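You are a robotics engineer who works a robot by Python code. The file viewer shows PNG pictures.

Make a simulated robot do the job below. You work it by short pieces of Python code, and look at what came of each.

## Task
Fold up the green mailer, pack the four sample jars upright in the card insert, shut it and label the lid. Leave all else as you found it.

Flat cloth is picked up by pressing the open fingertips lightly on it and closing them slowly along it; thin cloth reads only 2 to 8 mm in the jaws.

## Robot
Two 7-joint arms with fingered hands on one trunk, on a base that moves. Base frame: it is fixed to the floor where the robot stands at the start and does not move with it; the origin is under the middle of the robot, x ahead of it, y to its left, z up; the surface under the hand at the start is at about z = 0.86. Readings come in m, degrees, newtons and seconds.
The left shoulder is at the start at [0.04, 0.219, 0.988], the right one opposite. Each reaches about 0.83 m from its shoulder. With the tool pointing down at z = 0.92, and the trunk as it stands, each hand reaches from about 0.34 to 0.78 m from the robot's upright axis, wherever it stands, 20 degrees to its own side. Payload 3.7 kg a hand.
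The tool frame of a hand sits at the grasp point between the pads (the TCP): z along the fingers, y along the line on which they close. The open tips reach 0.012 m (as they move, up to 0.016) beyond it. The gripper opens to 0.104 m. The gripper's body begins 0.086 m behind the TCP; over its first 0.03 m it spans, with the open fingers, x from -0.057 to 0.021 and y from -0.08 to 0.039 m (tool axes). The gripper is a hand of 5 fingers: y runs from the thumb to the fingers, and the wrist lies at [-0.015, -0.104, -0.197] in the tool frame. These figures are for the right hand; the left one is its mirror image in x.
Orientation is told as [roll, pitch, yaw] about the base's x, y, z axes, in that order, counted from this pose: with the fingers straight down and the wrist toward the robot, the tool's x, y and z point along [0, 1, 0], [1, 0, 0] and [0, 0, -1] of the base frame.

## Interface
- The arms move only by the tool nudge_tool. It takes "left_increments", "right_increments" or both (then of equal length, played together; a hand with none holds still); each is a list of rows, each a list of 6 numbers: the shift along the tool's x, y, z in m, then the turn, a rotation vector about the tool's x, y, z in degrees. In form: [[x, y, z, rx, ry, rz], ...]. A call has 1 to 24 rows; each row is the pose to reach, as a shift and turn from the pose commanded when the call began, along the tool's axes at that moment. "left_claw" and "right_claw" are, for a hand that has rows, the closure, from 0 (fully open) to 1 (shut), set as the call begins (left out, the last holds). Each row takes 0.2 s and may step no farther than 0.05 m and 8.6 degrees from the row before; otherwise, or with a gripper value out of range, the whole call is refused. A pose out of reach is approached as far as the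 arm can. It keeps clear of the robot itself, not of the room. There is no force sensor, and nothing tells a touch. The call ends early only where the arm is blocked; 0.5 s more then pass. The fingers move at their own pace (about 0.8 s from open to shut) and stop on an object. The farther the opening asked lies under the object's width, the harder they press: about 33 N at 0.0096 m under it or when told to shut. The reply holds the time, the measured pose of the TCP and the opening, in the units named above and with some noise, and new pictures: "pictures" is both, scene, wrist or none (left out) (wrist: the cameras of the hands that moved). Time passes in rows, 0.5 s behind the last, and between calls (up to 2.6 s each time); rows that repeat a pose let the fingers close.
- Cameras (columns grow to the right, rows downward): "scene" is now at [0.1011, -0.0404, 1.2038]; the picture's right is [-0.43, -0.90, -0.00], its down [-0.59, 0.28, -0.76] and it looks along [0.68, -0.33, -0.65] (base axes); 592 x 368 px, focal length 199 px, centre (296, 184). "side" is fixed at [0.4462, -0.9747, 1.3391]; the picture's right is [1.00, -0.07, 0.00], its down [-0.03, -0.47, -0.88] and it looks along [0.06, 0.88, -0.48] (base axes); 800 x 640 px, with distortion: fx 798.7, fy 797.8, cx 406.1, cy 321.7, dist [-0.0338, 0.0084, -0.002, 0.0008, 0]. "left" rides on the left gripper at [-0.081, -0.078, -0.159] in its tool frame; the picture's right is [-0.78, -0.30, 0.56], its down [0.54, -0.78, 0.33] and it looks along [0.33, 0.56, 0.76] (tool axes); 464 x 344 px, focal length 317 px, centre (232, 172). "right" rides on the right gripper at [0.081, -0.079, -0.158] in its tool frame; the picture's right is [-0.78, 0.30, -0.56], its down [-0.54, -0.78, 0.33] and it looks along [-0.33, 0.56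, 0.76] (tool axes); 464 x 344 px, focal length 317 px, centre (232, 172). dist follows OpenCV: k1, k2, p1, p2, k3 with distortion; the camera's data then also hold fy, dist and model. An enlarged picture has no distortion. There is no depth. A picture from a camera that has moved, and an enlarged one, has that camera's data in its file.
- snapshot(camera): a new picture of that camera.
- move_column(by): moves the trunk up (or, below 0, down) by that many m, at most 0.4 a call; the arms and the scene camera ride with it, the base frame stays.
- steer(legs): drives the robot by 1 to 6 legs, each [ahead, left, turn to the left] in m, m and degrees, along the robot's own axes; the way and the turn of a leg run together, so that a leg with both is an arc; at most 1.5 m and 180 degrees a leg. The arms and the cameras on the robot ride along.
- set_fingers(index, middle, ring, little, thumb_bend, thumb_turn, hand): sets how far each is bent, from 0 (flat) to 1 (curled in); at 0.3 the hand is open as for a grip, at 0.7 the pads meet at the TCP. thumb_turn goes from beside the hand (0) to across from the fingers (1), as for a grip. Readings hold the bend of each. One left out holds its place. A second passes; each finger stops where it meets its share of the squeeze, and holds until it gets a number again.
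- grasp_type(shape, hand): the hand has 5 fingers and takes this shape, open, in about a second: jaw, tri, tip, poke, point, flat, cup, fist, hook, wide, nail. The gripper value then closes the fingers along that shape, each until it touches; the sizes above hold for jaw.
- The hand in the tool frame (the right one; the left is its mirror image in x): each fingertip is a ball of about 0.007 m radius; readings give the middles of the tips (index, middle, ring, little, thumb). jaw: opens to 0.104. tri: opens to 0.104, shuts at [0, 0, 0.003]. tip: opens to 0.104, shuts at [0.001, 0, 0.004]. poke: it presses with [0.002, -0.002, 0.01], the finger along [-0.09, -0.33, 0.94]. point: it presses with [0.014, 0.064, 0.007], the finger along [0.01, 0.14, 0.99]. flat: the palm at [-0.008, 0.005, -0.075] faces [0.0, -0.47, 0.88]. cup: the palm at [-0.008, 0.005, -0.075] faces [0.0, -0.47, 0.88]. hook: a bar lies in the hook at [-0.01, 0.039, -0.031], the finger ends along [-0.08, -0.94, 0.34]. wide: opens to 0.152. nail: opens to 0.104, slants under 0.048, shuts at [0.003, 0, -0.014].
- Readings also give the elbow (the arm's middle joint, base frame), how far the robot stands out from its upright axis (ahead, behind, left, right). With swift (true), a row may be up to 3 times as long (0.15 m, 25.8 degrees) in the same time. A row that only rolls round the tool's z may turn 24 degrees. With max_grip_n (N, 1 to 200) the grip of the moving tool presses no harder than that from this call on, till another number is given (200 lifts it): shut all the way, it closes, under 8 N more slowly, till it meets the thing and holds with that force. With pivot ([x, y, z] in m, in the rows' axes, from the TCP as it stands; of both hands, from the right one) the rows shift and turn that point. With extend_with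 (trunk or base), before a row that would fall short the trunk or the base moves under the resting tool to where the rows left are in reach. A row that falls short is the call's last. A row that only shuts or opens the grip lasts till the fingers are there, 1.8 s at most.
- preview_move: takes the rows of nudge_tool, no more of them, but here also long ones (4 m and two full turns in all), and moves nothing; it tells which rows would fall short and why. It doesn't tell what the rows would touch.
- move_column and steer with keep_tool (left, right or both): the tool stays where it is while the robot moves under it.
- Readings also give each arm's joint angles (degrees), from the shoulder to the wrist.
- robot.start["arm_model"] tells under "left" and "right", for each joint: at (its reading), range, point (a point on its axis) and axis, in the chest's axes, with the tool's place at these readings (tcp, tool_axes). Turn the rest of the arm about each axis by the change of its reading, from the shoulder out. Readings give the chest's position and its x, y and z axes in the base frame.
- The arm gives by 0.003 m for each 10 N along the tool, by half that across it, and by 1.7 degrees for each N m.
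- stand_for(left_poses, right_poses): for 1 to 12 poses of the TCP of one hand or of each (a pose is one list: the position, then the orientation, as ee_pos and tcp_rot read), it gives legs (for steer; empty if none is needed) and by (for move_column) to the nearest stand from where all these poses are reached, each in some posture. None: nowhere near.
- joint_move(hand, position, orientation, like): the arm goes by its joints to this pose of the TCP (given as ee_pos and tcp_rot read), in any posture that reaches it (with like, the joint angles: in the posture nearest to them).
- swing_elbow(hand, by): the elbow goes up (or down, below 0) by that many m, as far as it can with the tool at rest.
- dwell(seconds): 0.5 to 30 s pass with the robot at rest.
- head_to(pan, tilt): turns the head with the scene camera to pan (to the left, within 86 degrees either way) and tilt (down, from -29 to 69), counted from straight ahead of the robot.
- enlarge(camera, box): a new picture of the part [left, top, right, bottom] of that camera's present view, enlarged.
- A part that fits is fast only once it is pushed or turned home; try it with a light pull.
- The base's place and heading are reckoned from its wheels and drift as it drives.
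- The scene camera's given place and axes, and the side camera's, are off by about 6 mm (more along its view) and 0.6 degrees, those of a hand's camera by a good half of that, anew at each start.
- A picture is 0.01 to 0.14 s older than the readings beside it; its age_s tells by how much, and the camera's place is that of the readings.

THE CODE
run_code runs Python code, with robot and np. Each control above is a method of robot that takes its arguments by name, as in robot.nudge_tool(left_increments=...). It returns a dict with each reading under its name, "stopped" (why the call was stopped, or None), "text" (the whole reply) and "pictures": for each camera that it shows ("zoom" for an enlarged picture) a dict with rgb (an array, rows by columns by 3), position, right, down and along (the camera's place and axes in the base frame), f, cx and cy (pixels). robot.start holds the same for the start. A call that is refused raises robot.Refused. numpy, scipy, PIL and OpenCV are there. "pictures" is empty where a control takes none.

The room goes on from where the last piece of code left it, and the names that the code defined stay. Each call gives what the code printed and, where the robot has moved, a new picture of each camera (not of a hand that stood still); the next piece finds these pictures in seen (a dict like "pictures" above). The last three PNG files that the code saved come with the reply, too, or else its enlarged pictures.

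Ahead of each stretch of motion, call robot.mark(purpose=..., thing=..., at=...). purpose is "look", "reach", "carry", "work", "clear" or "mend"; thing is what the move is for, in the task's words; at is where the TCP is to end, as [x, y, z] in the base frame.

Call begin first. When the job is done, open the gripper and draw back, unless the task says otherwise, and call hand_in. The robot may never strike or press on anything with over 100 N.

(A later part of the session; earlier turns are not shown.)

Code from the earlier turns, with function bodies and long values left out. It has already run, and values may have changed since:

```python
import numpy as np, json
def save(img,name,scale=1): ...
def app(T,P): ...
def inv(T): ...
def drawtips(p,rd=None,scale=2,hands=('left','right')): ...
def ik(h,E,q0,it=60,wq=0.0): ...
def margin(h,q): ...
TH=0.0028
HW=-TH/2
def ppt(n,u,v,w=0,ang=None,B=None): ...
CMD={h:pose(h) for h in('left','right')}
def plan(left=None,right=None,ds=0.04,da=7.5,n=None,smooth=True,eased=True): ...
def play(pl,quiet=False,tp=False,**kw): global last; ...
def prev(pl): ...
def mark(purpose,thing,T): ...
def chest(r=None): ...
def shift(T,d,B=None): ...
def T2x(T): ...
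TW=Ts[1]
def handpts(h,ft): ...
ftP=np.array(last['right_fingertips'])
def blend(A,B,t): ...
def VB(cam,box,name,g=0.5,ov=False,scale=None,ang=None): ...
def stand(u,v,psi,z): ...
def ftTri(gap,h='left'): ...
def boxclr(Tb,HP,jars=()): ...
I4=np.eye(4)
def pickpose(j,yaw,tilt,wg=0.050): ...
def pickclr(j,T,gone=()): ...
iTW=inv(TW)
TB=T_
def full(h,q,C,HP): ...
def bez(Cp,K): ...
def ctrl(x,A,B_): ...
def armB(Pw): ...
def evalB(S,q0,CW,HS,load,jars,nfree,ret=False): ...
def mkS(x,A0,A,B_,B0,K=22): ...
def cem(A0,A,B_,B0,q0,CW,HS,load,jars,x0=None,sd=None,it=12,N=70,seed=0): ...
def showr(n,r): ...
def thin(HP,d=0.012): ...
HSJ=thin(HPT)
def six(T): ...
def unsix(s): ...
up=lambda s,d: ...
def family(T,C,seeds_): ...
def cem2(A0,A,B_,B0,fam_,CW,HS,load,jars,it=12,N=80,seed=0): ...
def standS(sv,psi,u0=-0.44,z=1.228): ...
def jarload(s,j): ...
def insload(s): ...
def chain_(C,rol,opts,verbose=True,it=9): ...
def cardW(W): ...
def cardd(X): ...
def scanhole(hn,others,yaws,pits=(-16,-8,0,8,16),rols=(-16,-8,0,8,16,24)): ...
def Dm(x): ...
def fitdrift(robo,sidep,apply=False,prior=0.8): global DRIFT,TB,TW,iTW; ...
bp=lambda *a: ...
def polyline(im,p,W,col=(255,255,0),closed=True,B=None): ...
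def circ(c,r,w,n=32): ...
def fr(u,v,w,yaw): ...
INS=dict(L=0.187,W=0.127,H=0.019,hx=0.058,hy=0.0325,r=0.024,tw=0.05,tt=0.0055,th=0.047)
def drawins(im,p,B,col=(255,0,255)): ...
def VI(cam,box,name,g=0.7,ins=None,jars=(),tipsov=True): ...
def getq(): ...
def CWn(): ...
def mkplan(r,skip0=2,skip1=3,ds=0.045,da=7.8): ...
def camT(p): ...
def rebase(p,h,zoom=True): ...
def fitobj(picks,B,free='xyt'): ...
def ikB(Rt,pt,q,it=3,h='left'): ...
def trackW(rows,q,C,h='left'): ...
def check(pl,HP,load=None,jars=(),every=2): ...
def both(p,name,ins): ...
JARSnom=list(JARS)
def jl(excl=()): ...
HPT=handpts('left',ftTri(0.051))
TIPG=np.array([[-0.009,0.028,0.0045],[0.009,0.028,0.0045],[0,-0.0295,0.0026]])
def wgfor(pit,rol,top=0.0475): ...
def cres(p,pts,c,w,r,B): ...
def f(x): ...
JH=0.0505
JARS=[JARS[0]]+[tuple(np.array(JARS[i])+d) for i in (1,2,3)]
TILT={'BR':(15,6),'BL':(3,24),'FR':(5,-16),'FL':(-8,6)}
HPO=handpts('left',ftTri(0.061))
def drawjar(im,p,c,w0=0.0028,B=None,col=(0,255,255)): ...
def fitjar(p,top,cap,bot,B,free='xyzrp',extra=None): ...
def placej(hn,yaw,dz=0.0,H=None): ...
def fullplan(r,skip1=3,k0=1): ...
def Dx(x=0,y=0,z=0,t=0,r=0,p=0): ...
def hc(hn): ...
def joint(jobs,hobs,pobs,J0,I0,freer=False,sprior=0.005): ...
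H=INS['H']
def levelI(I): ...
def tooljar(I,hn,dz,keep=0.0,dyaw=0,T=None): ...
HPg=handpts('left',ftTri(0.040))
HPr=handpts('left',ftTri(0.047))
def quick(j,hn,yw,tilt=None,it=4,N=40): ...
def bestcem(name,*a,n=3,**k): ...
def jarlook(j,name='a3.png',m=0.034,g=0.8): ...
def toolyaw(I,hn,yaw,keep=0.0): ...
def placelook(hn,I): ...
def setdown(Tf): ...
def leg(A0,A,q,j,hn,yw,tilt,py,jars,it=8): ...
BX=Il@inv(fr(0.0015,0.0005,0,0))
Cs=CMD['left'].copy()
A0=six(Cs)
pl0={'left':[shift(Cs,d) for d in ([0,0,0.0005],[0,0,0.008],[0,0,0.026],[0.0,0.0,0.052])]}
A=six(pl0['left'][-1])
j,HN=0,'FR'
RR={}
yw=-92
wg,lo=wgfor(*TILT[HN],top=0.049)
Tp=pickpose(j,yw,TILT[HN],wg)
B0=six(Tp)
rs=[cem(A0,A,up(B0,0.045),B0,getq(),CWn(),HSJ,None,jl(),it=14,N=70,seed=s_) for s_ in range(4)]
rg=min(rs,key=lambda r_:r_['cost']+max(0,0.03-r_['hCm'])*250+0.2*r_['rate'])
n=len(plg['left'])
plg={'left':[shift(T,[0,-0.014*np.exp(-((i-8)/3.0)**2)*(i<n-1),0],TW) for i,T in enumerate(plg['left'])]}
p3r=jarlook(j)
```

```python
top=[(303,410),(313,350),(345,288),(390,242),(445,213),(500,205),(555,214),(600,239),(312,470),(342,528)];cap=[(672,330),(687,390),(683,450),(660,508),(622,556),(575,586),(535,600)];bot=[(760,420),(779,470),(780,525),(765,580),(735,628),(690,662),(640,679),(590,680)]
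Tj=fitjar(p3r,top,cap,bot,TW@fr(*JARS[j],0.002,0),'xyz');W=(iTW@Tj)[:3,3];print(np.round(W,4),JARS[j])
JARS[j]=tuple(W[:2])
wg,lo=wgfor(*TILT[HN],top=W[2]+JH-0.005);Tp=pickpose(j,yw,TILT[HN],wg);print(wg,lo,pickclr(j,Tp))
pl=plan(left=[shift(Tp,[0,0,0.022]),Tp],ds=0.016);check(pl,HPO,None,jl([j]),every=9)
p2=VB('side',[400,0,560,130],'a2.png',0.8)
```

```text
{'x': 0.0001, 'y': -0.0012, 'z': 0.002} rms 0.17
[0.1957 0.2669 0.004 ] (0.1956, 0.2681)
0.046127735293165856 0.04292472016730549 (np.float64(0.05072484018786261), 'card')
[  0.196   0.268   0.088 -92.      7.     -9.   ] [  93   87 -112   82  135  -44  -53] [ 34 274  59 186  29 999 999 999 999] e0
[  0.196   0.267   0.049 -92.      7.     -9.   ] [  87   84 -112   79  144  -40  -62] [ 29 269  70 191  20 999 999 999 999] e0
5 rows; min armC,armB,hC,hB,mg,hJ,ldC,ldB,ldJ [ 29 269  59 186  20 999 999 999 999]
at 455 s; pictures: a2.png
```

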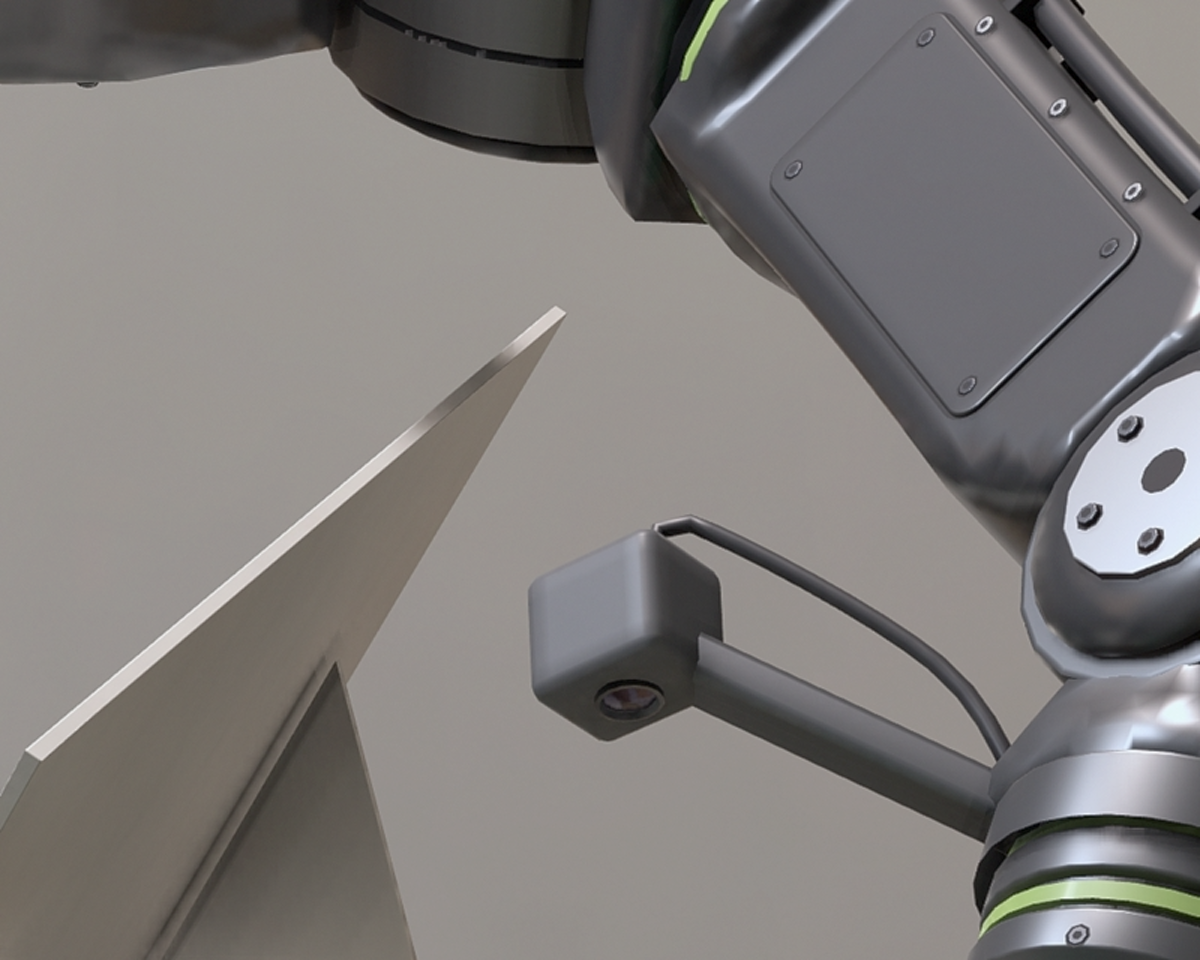

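```python
r=play(pl,quiet=True)
r=play({'left':[CMD['left'].copy()]},left_claw=0.67,max_grip_n=10,tp=False)
p3=VB('left',[170,150,340,290],'a3.png',0.8);p3r=rebase(p3,'left')
im=np.ascontiguousarray(drawtips(p3,scale=2.5));drawjar(im,p3r,JARS[j],W[2],B=TW);save(im,'a3.png')
p2=VI('side',[440,240,570,345],'a2.png',0.8)
```

```text
t=457.6 stop=None chest z 1.225
 left [0.2317 0.33   0.0514] rpy [ -9.2  -7.3 -87.4] err(mm,deg) [1.2 2.2 2.3] [-0.3  0.2  0.1] gap 0.0391 tri q [  87.   85. -113.   78.  144.  -40.  -62.] elb [0.1  0.66 0.35]
 right [-0.397   0.031   0.1753] rpy [-3.5 12.3  0.5] err(mm,deg) [1.3 0.4 0.4] [0.1 0.  0.2] gap 0.0961 point q [  49.   46.  -30.  119.   76. -101.  -10.] elb [-0.7   0.08  0.22]
at 458 s; pictures: scene, left, side, a3.png, a2.png
```

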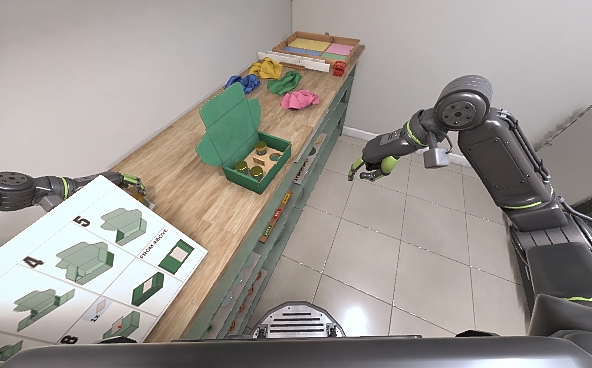

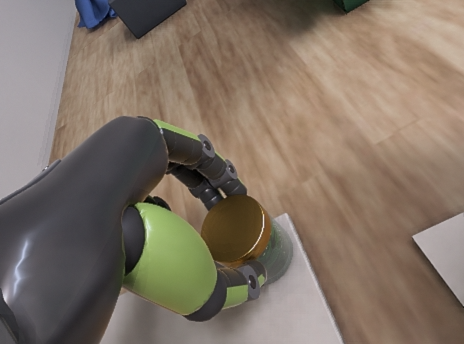

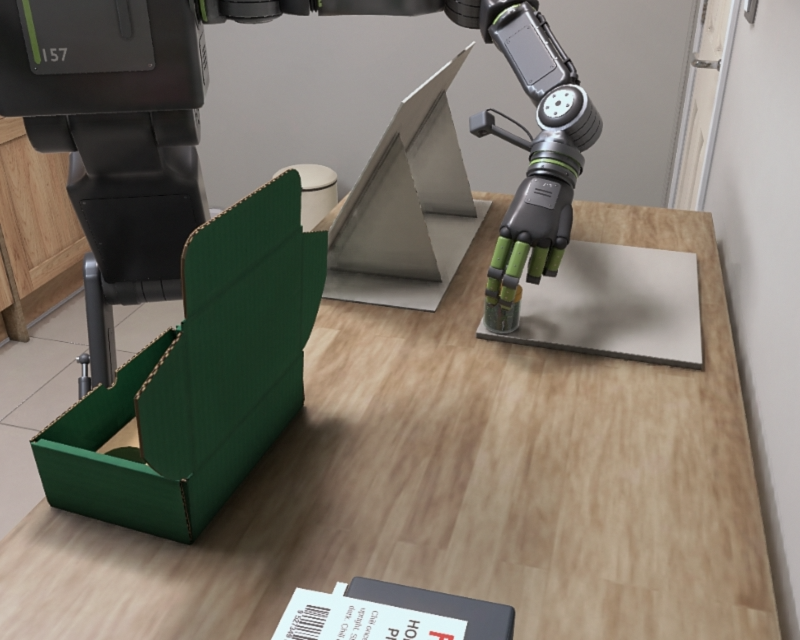

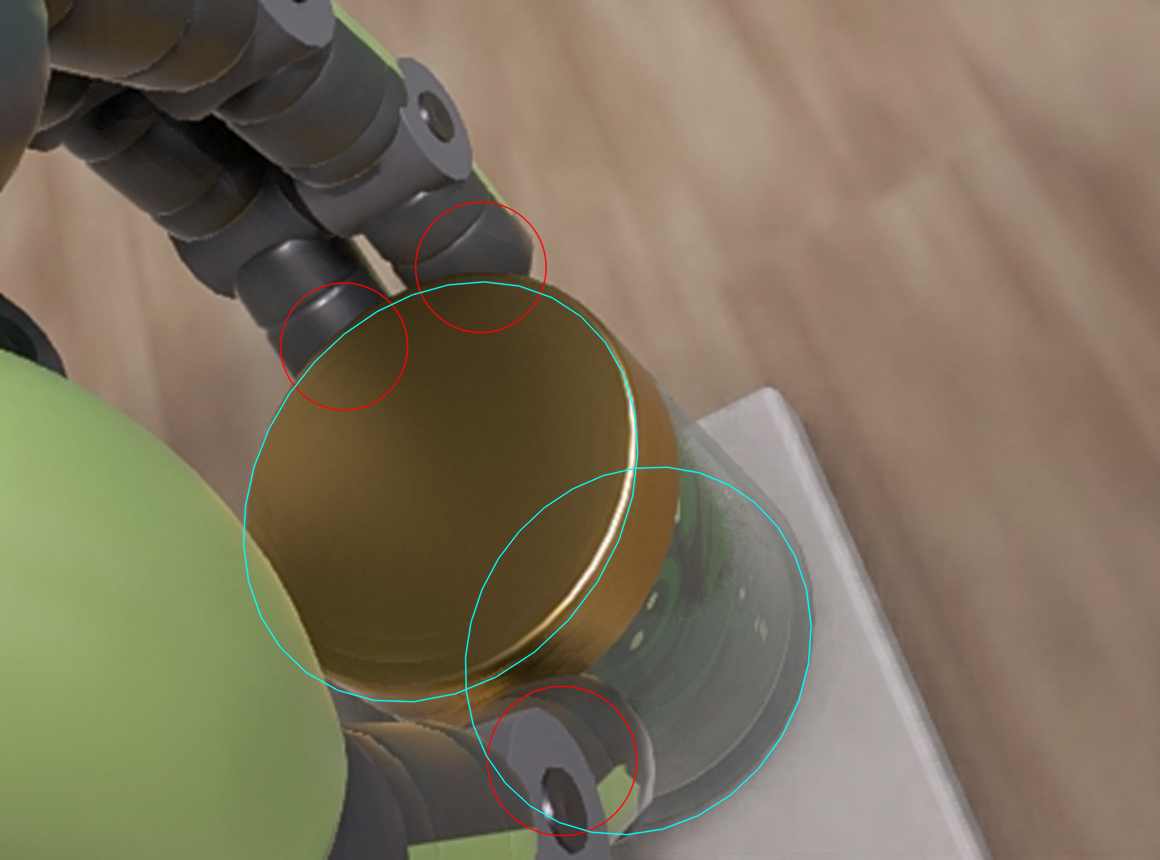

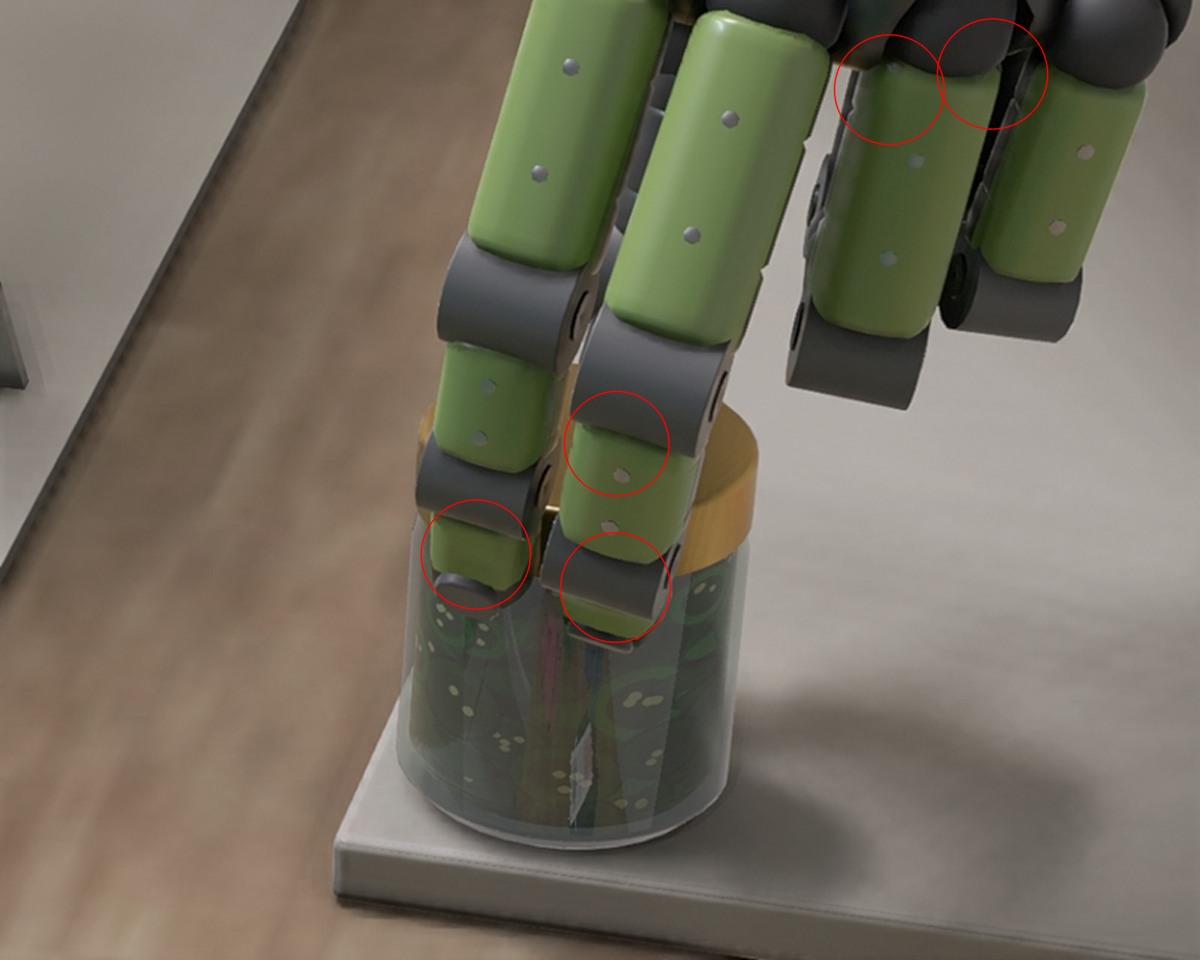

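```python
top=[(245,520),(262,440),(298,376),(345,328),(405,290),(470,274),(525,277),(580,303)];cap=[(668,405),(680,465),(676,525),(655,590),(620,645),(585,677)];bot=[(790,525),(810,585),(812,650),(795,715),(760,775),(710,820),(655,838)]
Tj=fitjar(p3r,top,cap,bot,TW@fr(*JARS[j],W[2],0),'xyzrp');GJ=inv(CMD['left'])@Tj
IC=TB@fr(0.0015-0.004,0.0005-0.001,-0.007,-1.0);BX=IC@inv(fr(0.0015,0.0005,0,0))
for y_ in(-34,-38,-42,-46,-50):
    T=toolyaw(IC,HN,y_);c=boxclr(inv(BX)@T,handpts('left',ftTri(0.05)),['BR','BL','FL']);print(y_,np.round(six(T),3),round(1e3*c[0],1),c[1:])
Tq=toolyaw(IC,HN,-43);B0=six(CMD['left']);P0=six(Tq);P1=up(P0,0.088)
load=app(GJ,np.vstack([circ((0,0),0.022,w)[::5] for w in(0,0.05)]))
rs=[cem(B0,up(B0,0.03),P1,P0,getq(),CWn(),HSJ,load,[],it=14,N=70,seed=s_) for s_ in range(4)]
for r_ in rs: showr(HN,r_)
rg=min(rs,key=lambda r_:r_['cost']+max(0,0.035-r_['hCm'])*250+0.15*r_['rate'])
pl=plan(left=[unsix(s_) for s_ in rg['S'][1:-2]],ds=0.042,da=7);check(pl,HPT,load,[],every=2)
```

```text
{'x': -0.0012, 'y': 0.0022, 'z': 0.0028, 'r': 2.0275, 'p': 0.1634} rms 0.27
-34 [ -0.099  -0.096   0.035 -38.508   9.021  -8.763] -0.3 ('BR', np.str_('middle2'))
-38 [ -0.098  -0.096   0.035 -42.508   9.021  -8.763] 1.2 ('BR', np.str_('middle2'))
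-42 [ -0.098  -0.097   0.035 -46.508   9.021  -8.763] 3.1 ('BR', np.str_('middle2'))
-46 [ -0.098  -0.097   0.035 -50.508   9.021  -8.763] 4.6 ('iwR', np.str_('index2'))
-50 [ -0.098  -0.097   0.035 -54.508   9.021  -8.763] 3.1 ('iwR', np.str_('index2'))
FR      cost 24.4 rows 17.5 aC 30 aL 56 hC 12/29 mg 20 E 0.0 rate 15 J4 116 J6 40 top 0.30 q [  81   16 -105   70   37  -59  100]
FR      cost 23.3 rows 16.2 aC 30 aL 56 hC 12/32 mg 20 E 0.0 rate 15 J4 118 J6 40 top 0.26 q [  82   16 -107   70   38  -58  101]
FR      cost 23.7 rows 16.8 aC 30 aL 56 hC 12/27 mg 20 E 0.0 rate 15 J4 116 J6 40 top 0.26 q [  83   15 -108   70   38  -58  101]
FR      cost 23.7 rows 15.9 aC 30 aL 56 hC 12/30 mg 20 E 0.0 rate 17 J4 122 J6 40 top 0.23 q [  81   16 -105   70   37  -59  100]
[  0.196   0.267   0.067 -92.      7.     -9.   ] [  90   86 -112   80  139  -42  -58] [ 32 270  63 190  25 999  76 210 999] e0
[  0.167   0.255   0.139 -89.823   7.072  -8.991] [  99   91 -107   92  121  -46  -34] [ 35 258  43 155  40 999  90 172 999] e0
[  0.112   0.226   0.191 -85.692   7.239  -8.972] [ 104   91 -102  106  104  -48   -7] [ 38 233  46 101  38 999  82 118 999] e0
[  0.054   0.187   0.233 -80.889   7.478  -8.943] [107  85 -98 115  89 -52  20] [ 49 216  52  67  29 999  91  64 999] e0
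[  0.      0.133   0.258 -75.186   7.811  -8.905] [109  72 -97 118  77 -57  45] [ 69 189 120  54  26 999 146  47 999] e0
[ -0.039   0.063   0.252 -68.235   8.223  -8.857] [107  56 -99 112  66 -60  65] [ 86 148 171  46  32 999 222  57 999] e0
[ -0.063  -0.005   0.215 -60.648   8.592  -8.813] [ 102   41 -101  102   56  -62   80] [ 85 110 211  40  42 999 289  72 999] e0
[ -0.083  -0.064   0.164 -52.703   8.88   -8.779] [  96   27 -103   88   49  -64   90] [ 69 106 260  53  44 999 346  64 999] e0
[ -0.098  -0.097   0.107 -47.508   9.021  -8.763] [  89   18 -104   76   44  -63   96] [ 61 121 286  30  41 999 377  19 999] e0
[ -0.098  -0.097   0.093 -47.508   9.021  -8.763] [  88   18 -105   75   43  -62   97] [ 57 115 281  18  41 999 376  18 999] e0
18 rows; min armC,armB,hC,hB,mg,hJ,ldC,ldB,ldJ [ 32 103  34  18  25 999  76  18 999]
at 458 s; pictures: none, as the robot has not moved
```

```python
mark('carry','sample jar',Tq)
r=play(pl)
pj,ph,ps=placelook(HN,IC)
```

```text
t=462.2 stop=None chest z 1.224
 left [-0.0346 -0.0555  0.0993] rpy [ -8.9  -9.  -42.9] err(mm,deg) [-0.   2.5  6.8] [-0.1  0.1  0.1] gap 0.0384 tri q [  88.   20. -104.   78.   43.  -63.   97.] elb [0.02 0.33 0.35]
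 right [-0.3975  0.0297  0.1763] rpy [-3.6 12.4  0.4] err(mm,deg) [ 0.9 -0.9  1.4] [-0.   0.1  0.1] gap 0.0961 point q [  49.   46.  -30.  120.   77. -101.   -9.] elb [-0.7   0.08  0.23]
at 462 s; pictures: scene, left, side, a1.png, a2.png, a3.png
```

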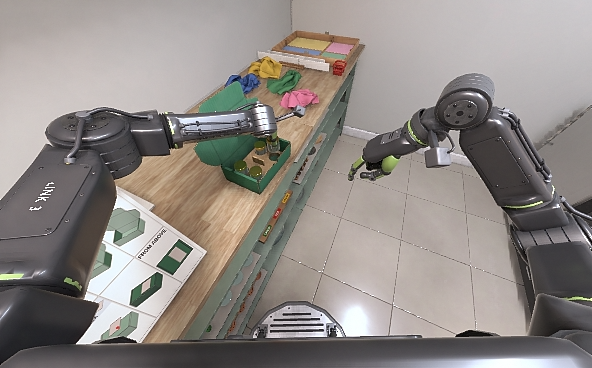

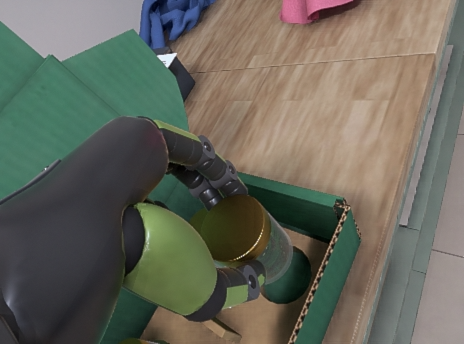

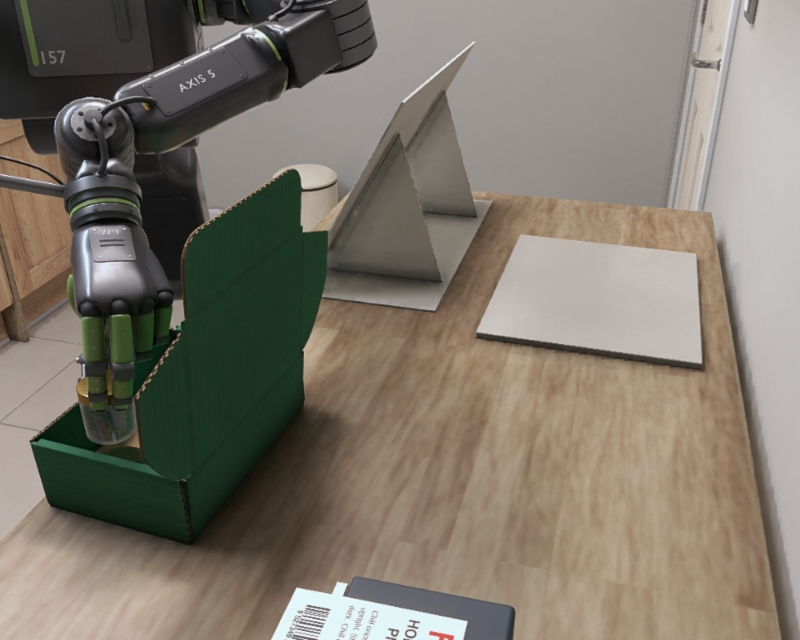

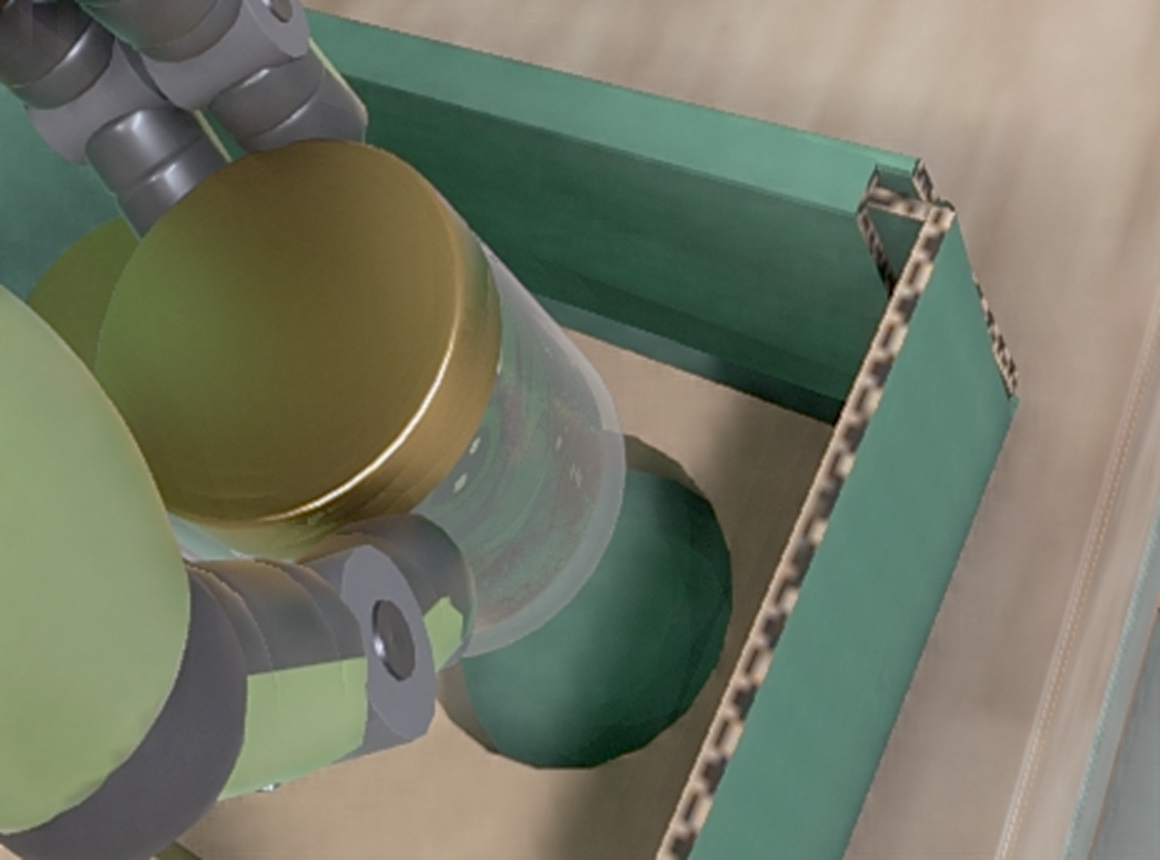

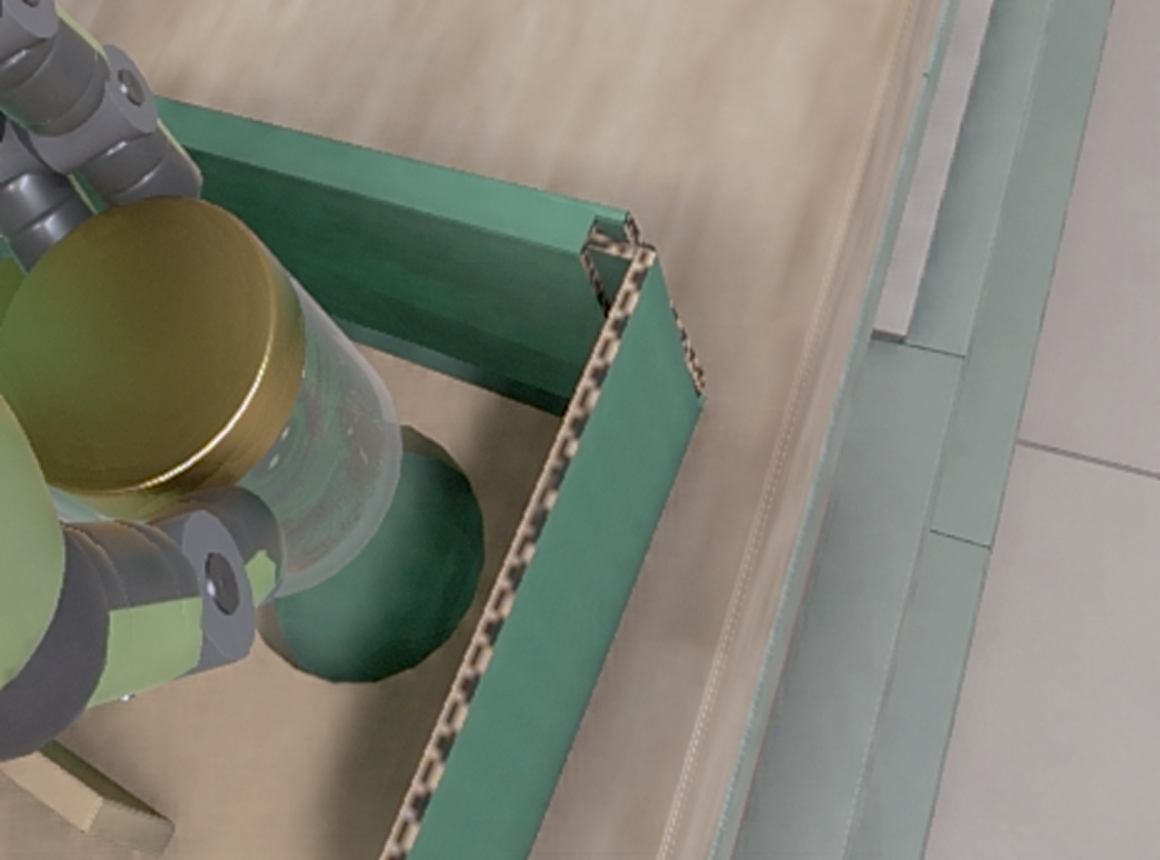

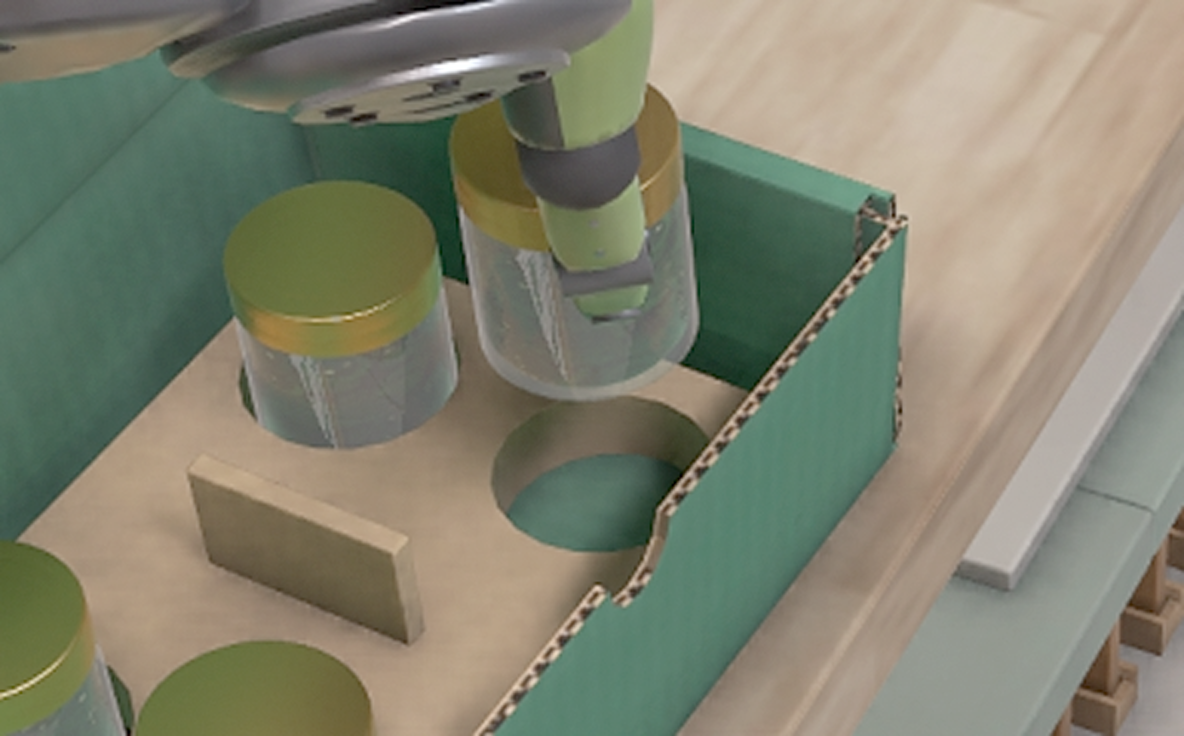

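```python
jobs=[(pj,'top',[(94,372),(108,305),(140,240),(185,192),(240,158),(300,141),(350,141),(400,160)],'h'),(pj,'cap',[(490,265),(501,320),(497,378),(475,440),(445,480),(412,512)],'h'),(pj,'bot',[(605,385),(623,440),(624,495),(608,550),(575,600),(530,636),(480,655)],'h'),
 (ps,'bot',[(492,362),(525,390),(575,402),(625,395),(670,370),(697,330)],'s'),(ps,'top',[(450,150),(458,118),(675,108),(655,87)],'s')]
hobs=[(pj,'FR',H,[(632,436),(680,465),(712,505),(730,555),(732,607),(718,660),(688,708),(645,745),(595,767),(540,768),(492,750),(455,722)],'h'),
 (pj,'FR',0,[(630,469),(670,478),(466,680),(478,718)],'h'),
 (ps,'FR',H,[(490,478),(503,440),(535,410),(635,396),(680,412),(705,435),(503,515),(540,541),(590,552),(635,549)],'s'),
 (ps,'BR',H,[(238,382),(252,418),(290,440),(340,448),(390,440),(435,415),(458,380)],'s')]
th=INS['th']
pobs=[(ph,103,797,(-0.025,-0.00275,th),'h'),(ph,85,833,(-0.025,0.00275,th),'h'),(ph,175,825,(-0.025,-0.00275,H),'h'),(ph,162,855,(-0.025,0.00275,H),'h'),
      (ps,408,537,(-0.025,-0.00275,th),'s'),(ps,393,556,(-0.025,0.00275,th),'s'),(ps,424,622,(-0.025,-0.00275,H),'s'),(ps,410,643,(-0.025,0.00275,H),'s')]
J,I=joint(jobs,hobs,[],CMD['left']@GJ,IC,False);print(np.round(1e3*((inv(I)@J)[:2,3]-hc(HN)),1))
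J,I=joint(jobs,hobs,pobs,CMD['left']@GJ,IC,False);print(np.round(1e3*((inv(I)@J)[:2,3]-hc(HN)),1))
GJ=inv(CMD['left'])@J;Il=levelI(I);BX=Il@inv(fr(0.0015,0.0005,0,0))
for keep in(0,0.4):
  for dy in(-5,-3,-1,1):
    T=tooljar(Il,HN,0,keep,dy);print(keep,dy,np.round(six(T),3),[ (round(1e3*c[0],1),c[1],str(c[2])) for c in(boxclr(inv(BX)@T,HPg,['BR']),boxclr(inv(BX)@T,HPr,['BR']))],'low tip %.4f'%app(inv(BX)@T,TIPG)[:,2].min())
```

```text
jar [ 0.0001 -0.0016 -0.0011 -0.7073  0.2297] ins [ 0.0012  0.0011 -0.002   0.3812] [-0.05 -0.3 ] r 0.0239 scene [ 0.0041 -0.0041  0.0009] rms 0.12
 jar in insert [-0.0323 -0.0609  0.0582] axis [-0.1  0.6]
[-0.  -1.9]
jar [ 0.0001 -0.0017 -0.0012 -0.6832  0.2233] ins [ 0.0014  0.001  -0.0021  0.3695] [-0.04 -0.45] r 0.0239 scene [ 0.0041 -0.0045  0.0006] rms 0.14
 jar in insert [-0.0323 -0.0609  0.0583] axis [0.1 0.6]
[-0.  -1.9]
0 -5 [ -0.097  -0.095   0.034 -52.538   8.33   -8.562] [(np.float64(6.9), 'iwR', 'index2'), (np.float64(4.9), 'iwR', 'index2')] low tip 0.0367
0 -3 [ -0.097  -0.095   0.034 -50.538   8.33   -8.562] [(np.float64(6.8), 'BR', 'middle2'), (np.float64(5.6), 'iwR', 'index2')] low tip 0.0367
0 -1 [ -0.097  -0.095   0.034 -48.538   8.33   -8.562] [(np.float64(5.9), 'BR', 'middle2'), (np.float64(5.4), 'BR', 'middle2')] low tip 0.0367
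0 1 [ -0.098  -0.095   0.034 -46.538   8.33   -8.562] [(np.float64(5.0), 'BR', 'middle2'), (np.float64(4.4), 'BR', 'middle2')] low tip 0.0367
0.4 -5 [ -0.097  -0.095   0.034 -52.527   8.606  -8.642] [(np.float64(7.2), 'iwR', 'index2'), (np.float64(5.2), 'iwR', 'index2')] low tip 0.0365
0.4 -3 [ -0.098  -0.095   0.034 -50.527   8.606  -8.642] [(np.float64(6.9), 'BR', 'middle2'), (np.float64(5.9), 'iwR', 'index2')] low tip 0.0365
0.4 -1 [ -0.098  -0.095   0.034 -48.527   8.606  -8.642] [(np.float64(5.9), 'BR', 'middle2'), (np.float64(5.5), 'BR', 'middle2')] low tip 0.0365
0.4 1 [ -0.098  -0.095   0.034 -46.527   8.606  -8.642] [(np.float64(5.1), 'BR', 'middle2'), (np.float64(4.5), 'BR', 'middle2')] low tip 0.0365
at 462 s; pictures: none, as the robot has not moved
```

```python
Tf=shift(tooljar(Il,HN,0,0.4,-2.5),[0,0.0004,0.0003]);print(np.round(TB[:3,:3].T@(Tf[:3,3]-CMD['left'][:3,3]),4))
r=play(setdown(Tf),tp=False)
pj,ph,ps=placelook(HN,IC)
```

```text
[ 0.0007  0.0019 -0.058 ]
t=463.9 stop=None chest z 1.225
 left [-0.0322 -0.054   0.0446] rpy [ -8.9  -9.  -45.4] err(mm,deg) [ 1.6  2.2 10.1] [-0.5 -0.1  0.1] gap 0.0388 tri q [  82.   19. -106.   73.   38.  -57.   98.] elb [0.01 0.33 0.32]
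 right [-0.3986  0.0308  0.1771] rpy [-3.6 12.2  0.4] err(mm,deg) [-0.2  0.3  2.2] [-0.  -0.1  0.1] gap 0.0961 point q [  49.   46.  -30.  120.   77. -101.   -9.] elb [-0.69  0.08  0.23]
at 464 s; pictures: scene, left, side, a1.png, a2.png, a3.png
```

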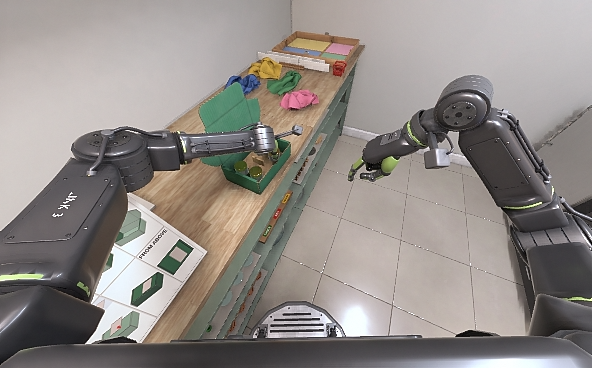

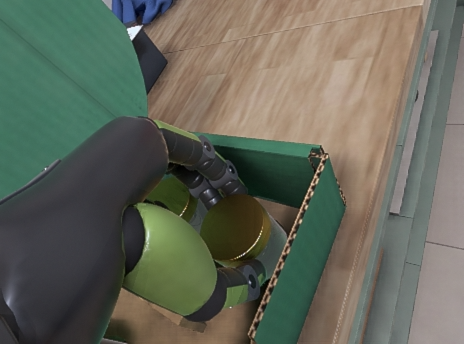

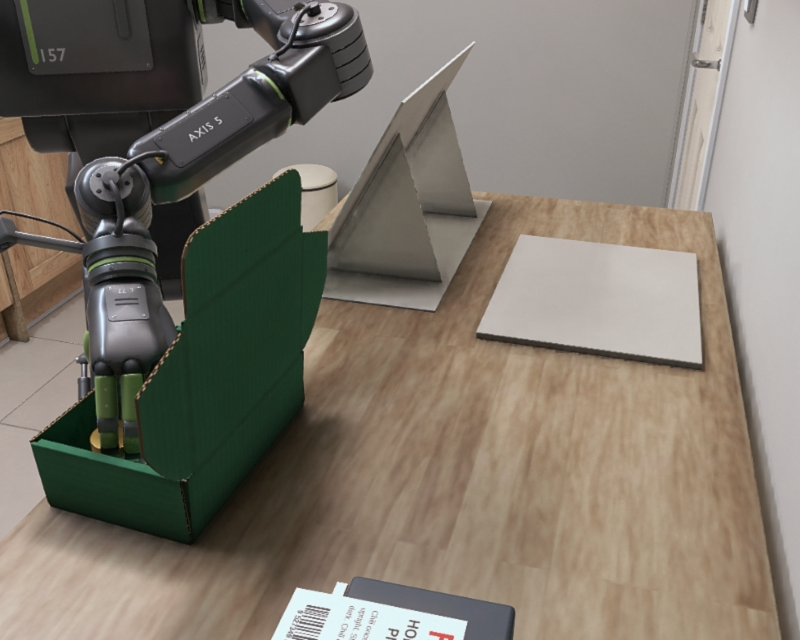

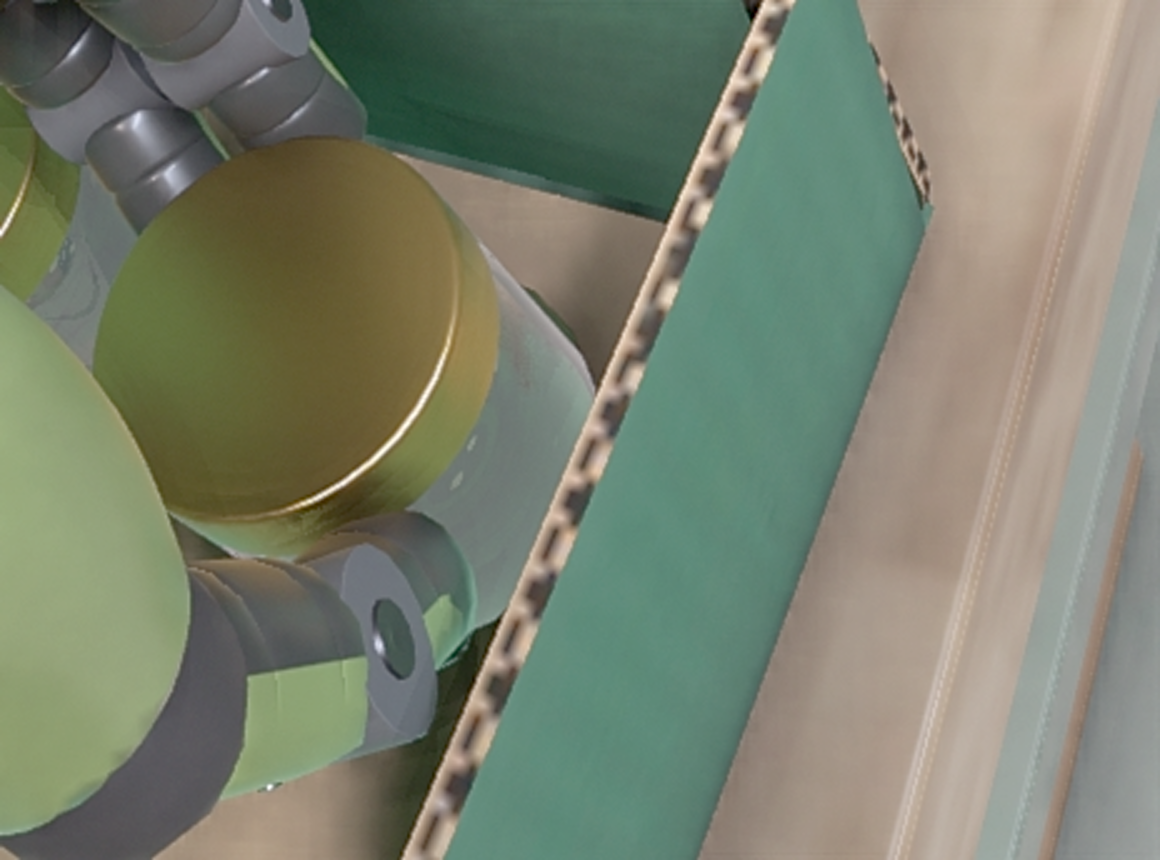

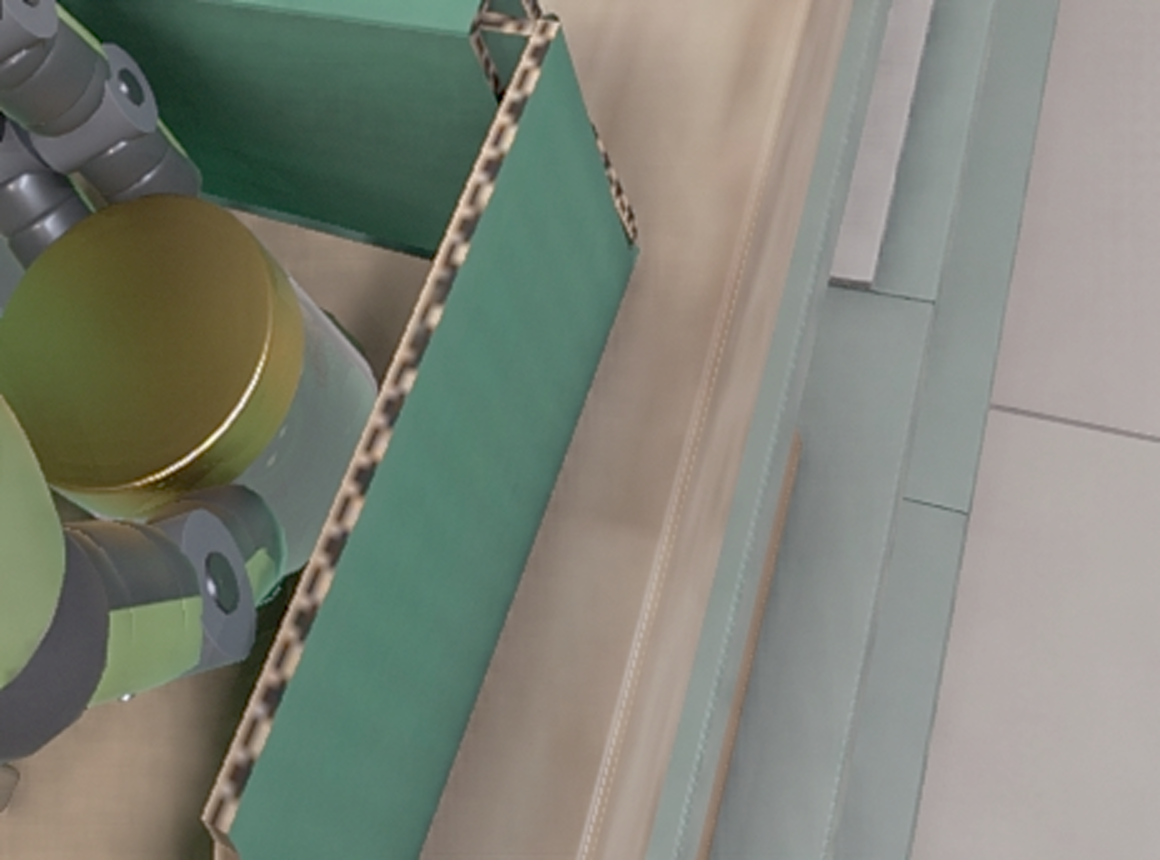

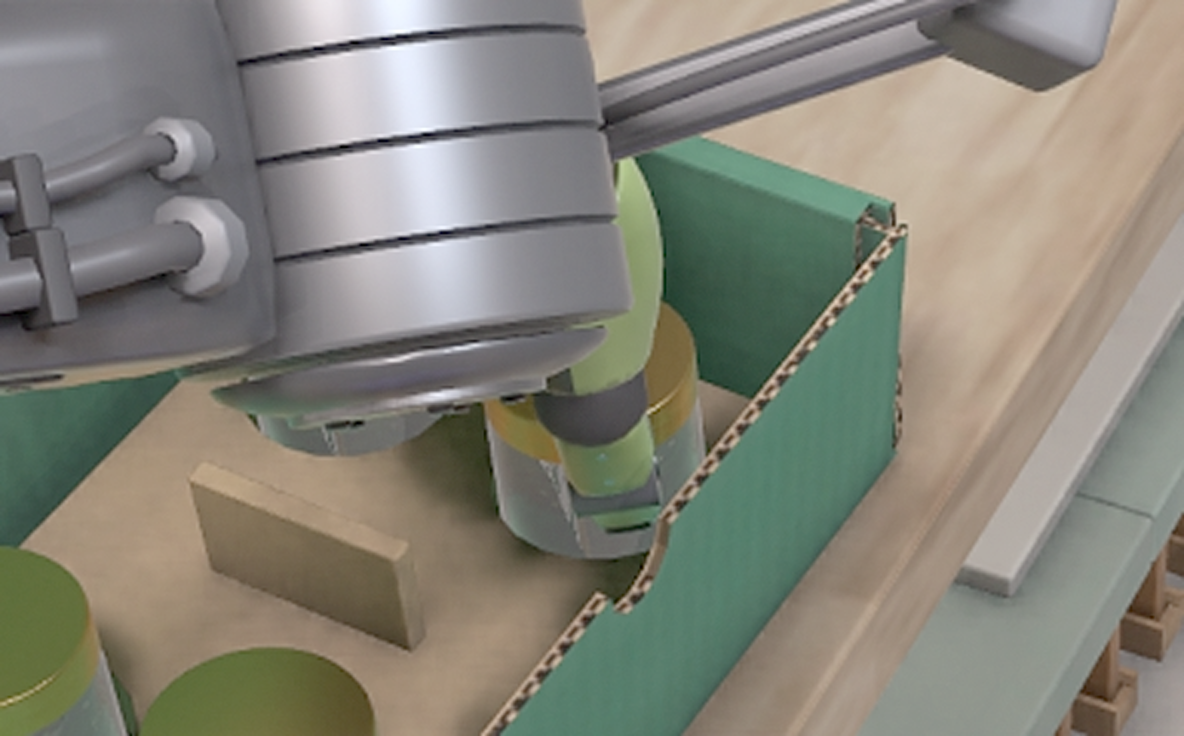

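```python
def ori(h,g,e,rho=0):
    """finger axis: g inward from +u, e below level; rho rolls from index side up (0) to palm down (90)"""
    g,e,rho=np.radians([g,e,rho]);z=np.array([np.cos(g)*np.cos(e),np.sin(g)*np.cos(e),-np.sin(e)]);y0=np.array([np.sin(g),-np.cos(g),0]);x0=np.cross(y0,z)
    x=x0*np.cos(rho)-y0*np.sin(rho);y=np.cross(z,x);R=np.c_[x,y,z]
    if h=='left': M=np.diag([1,-1,1.]);R=M@R@np.diag([-1,1,1.])
    return R
IDX={'right':np.array([0.0144,0.0625,0.0003]),'left':np.array([-0.0144,0.0625,0.0003])}
FTP={'right':ftP.copy(),'left':ftP*[-1,1,1]}
def tipP(h,p,g,e,rho=0,B=None):
    T=np.eye(4);T[:3,:3]=ori(h,g,e,rho);T[:3,3]=np.array(p,float)-T[:3,:3]@IDX[h];return (TB if B is None else B)@T
def A_(al,fl=0,tk=0,fr_=None): return {'lid':95-al,'lfL':fl,'lfR':fl if fr_ is None else fr_,'tuck':tk}
SG={'left':1,'right':-1}
def flapP(h,s,d,al,fl,off=0.007): return ppt('lfL' if h=='left' else 'lfR',0.1399+s,SG[h]*(0.0971+d),HW-TH/2-off,A_(al,fl),I4)
def tuckP(r,v,al,tk,off=0.007): return ppt('tuck',0.2796+r,v,HW-TH/2-off,A_(al,90,tk),I4)
def lidP(s,v,al,off=0.007): return ppt('lid',0.1399+s,v,HW-TH/2-off,A_(al),I4)
print(flapP('right',0.088,0.045,95,0),flapP('right',0.088,0.045,92,94),flapP('right',0.088,0.045,48,94),tuckP(0.05,-0.03,48,0),tuckP(0.04,-0.03,18,100),lidP(0.11,0.03,48),lidP(0.11,0.03,0))
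def keys(h,e=20):
    K=[tipP(h,flapP(h,0.088,0.045,95,0,0.02),60,e),tipP(h,flapP(h,0.088,0.045,92,94),45,e),tipP(h,flapP(h,0.088,0.045,48,94),45,e)]
    if h=='right': K+=[tipP(h,tuckP(0.05,-0.03,48,0),45,20,45),tipP(h,tuckP(0.04,-0.03,18,100),35,20,45)]
    else: K+=[tipP(h,lidP(0.11,0.04,48),50,30,50),tipP(h,lidP(0.11,0.04,0),50,45,50)]
    return K
def standB(D,z,dv=0,psi=0):
    L=iTW@TB;p=app(L,[-D,dv,0]);return stand(p[0],p[1],T2x(L)[-1]+psi if False else np.degrees(np.arctan2(L[1,0],L[0,0]))+psi,z)
def solveK(h,K,C,q0s):
    best=None
    for q0 in q0s:
        q=np.array(q0,float);Q=[];E=0
        for a,b in zip([K[0]]+K[:-1],K):
            for t in(0.25,0.5,0.75,1): q,e=ik(h,inv(C)@blend(a,b,t),q,30)
            Q.append(q.copy());E=max(E,e)
        Q=np.array(Q);m=min(margin(h,q).min() for q in Q)-1000*E
        if best is None or m>best[0]: best=(m,Q)
    return best
seeds=[[20,20,0,80,0,0,0],[30,30,-30,90,60,-30,0],[30,30,-30,90,-60,30,0],[10,30,-20,100,0,-40,90],[10,30,-20,100,0,40,-90]]
for D in(0.52,0.58,0.64,0.70):
  for z in(1.10,1.17,1.224):
    C=standB(D,z);o=[solveK(h,keys(h),C,seeds) for h in('right','left')];print(D,z,[round(x[0]) for x in o],np.round(o[0][1][[0,2,3,4]]).astype(int).tolist())
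```

```text
[ 0.0937 -0.1421  0.1535] [ 0.0353 -0.1024  0.1561] [-0.015  -0.1024  0.1015] [-0.043  -0.03    0.2131] [-0.069  -0.03    0.0713] [0.0103 0.03   0.1539] [-0.0323  0.03    0.075 ]
0.52 1.1 [3, 5] [[31, 29, -20, 118, 27, -60, 95], [14, 18, -37, 140, -19, -78, 113], [26, 30, -48, 141, -26, -60, 95], [1, 24, -54, 126, -70, -51, 116]]
0.52 1.17 [9, 12] [[22, 29, -21, 115, 23, -48, 93], [-2, 12, -31, 132, -25, -58, 109], [7, 25, -41, 134, -37, -41, 94], [-17, 8, -34, 114, -99, -25, 135]]
0.52 1.224 [6, 19] [[12, 6, -3, 110, 28, -49, 60], [-18, -15, -12, 125, -9, -35, 69], [-12, 5, -24, 127, -15, -17, 55], [-26, -16, -12, 103, -26, 18, 48]]
0.58 1.1 [14, 16] [[34, 8, -5, 104, 26, -64, 70], [11, -3, -19, 129, -14, -67, 87], [19, 14, -31, 130, -12, -47, 71], [-10, -4, -25, 118, -50, -18, 81]]
0.58 1.17 [20, 22] [[32, 27, -25, 100, 27, -44, 89], [7, 11, -28, 122, -19, -56, 108], [15, 23, -39, 124, -31, -38, 94], [-11, 0, -26, 106, -97, -15, 132]]
0.58 1.224 [7, 28] [[22, 6, -4, 96, 30, -46, 58], [-6, -15, -9, 115, -9, -37, 70], [-1, 5, -22, 118, -11, -18, 57], [-15, -16, -10, 96, -24, 14, 49]]
0.64 1.1 [26, 28] [[48, 23, -26, 88, 34, -48, 85], [27, 14, -31, 116, -9, -66, 110], [36, 25, -42, 118, -17, -45, 94], [11, 12, -39, 108, -58, -34, 110]]
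0.64 1.17 [8, 31] [[36, 7, -6, 84, 30, -47, 60], [10, -10, -11, 110, -11, -48, 79], [15, 8, -25, 113, -10, -28, 64], [-4, -15, -11, 97, -33, 2, 60]]
0.64 1.224 [7, 27] [[32, 7, -7, 79, 34, -40, 54], [5, -14, -6, 104, -8, -36, 71], [10, 5, -22, 106, -8, -17, 58], [-4, -16, -7, 86, -23, 13, 49]]
0.7 1.1 [29, 32] [[57, 19, -30, 68, 40, -40, 77], [34, 12, -30, 103, -6, -60, 109], [42, 22, -42, 105, -14, -37, 94], [17, 6, -32, 97, -56, -26, 107]]
0.7 1.17 [8, 29] [[47, 7, -10, 64, 36, -39, 55], [20, -9, -9, 97, -9, -44, 81], [25, 8, -25, 99, -8, -23, 66], [7, -15, -8, 85, -32, 3, 60]]
0.7 1.224 [7, 25] [[45, 7, -11, 58, 42, -32, 48], [16, -12, -4, 91, -8, -34, 74], [20, 5, -22, 93, -8, -13, 61], [8, -16, -3, 74, -23, 14, 50]]
at 464 s; pictures: none, as the robot has not moved
```

```python
pL=VB('side',[255,545,535,640],'a1.png',0.8)
pS=VB('scene',[160,50,260,120],'a2.png',0.7)
pC=VB('scene',[60,225,215,345],'a3.png',0.9)
import os;print(sorted(os.listdir('.'))[:200])
```

```text
['.link', '.mark', '.new', '.shown', 'a.png', 'a1.png', 'a2.png', 'a3.png', 'b.png', 'c.png', 'now.json', 'o0.png', 'o1.png', 'o2.png', 'o3.png', 'pics', 'printed.txt', 'z1.png', 'z2.png', 'z3.png']
at 464 s; pictures: a1.png, a2.png, a3.png
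```

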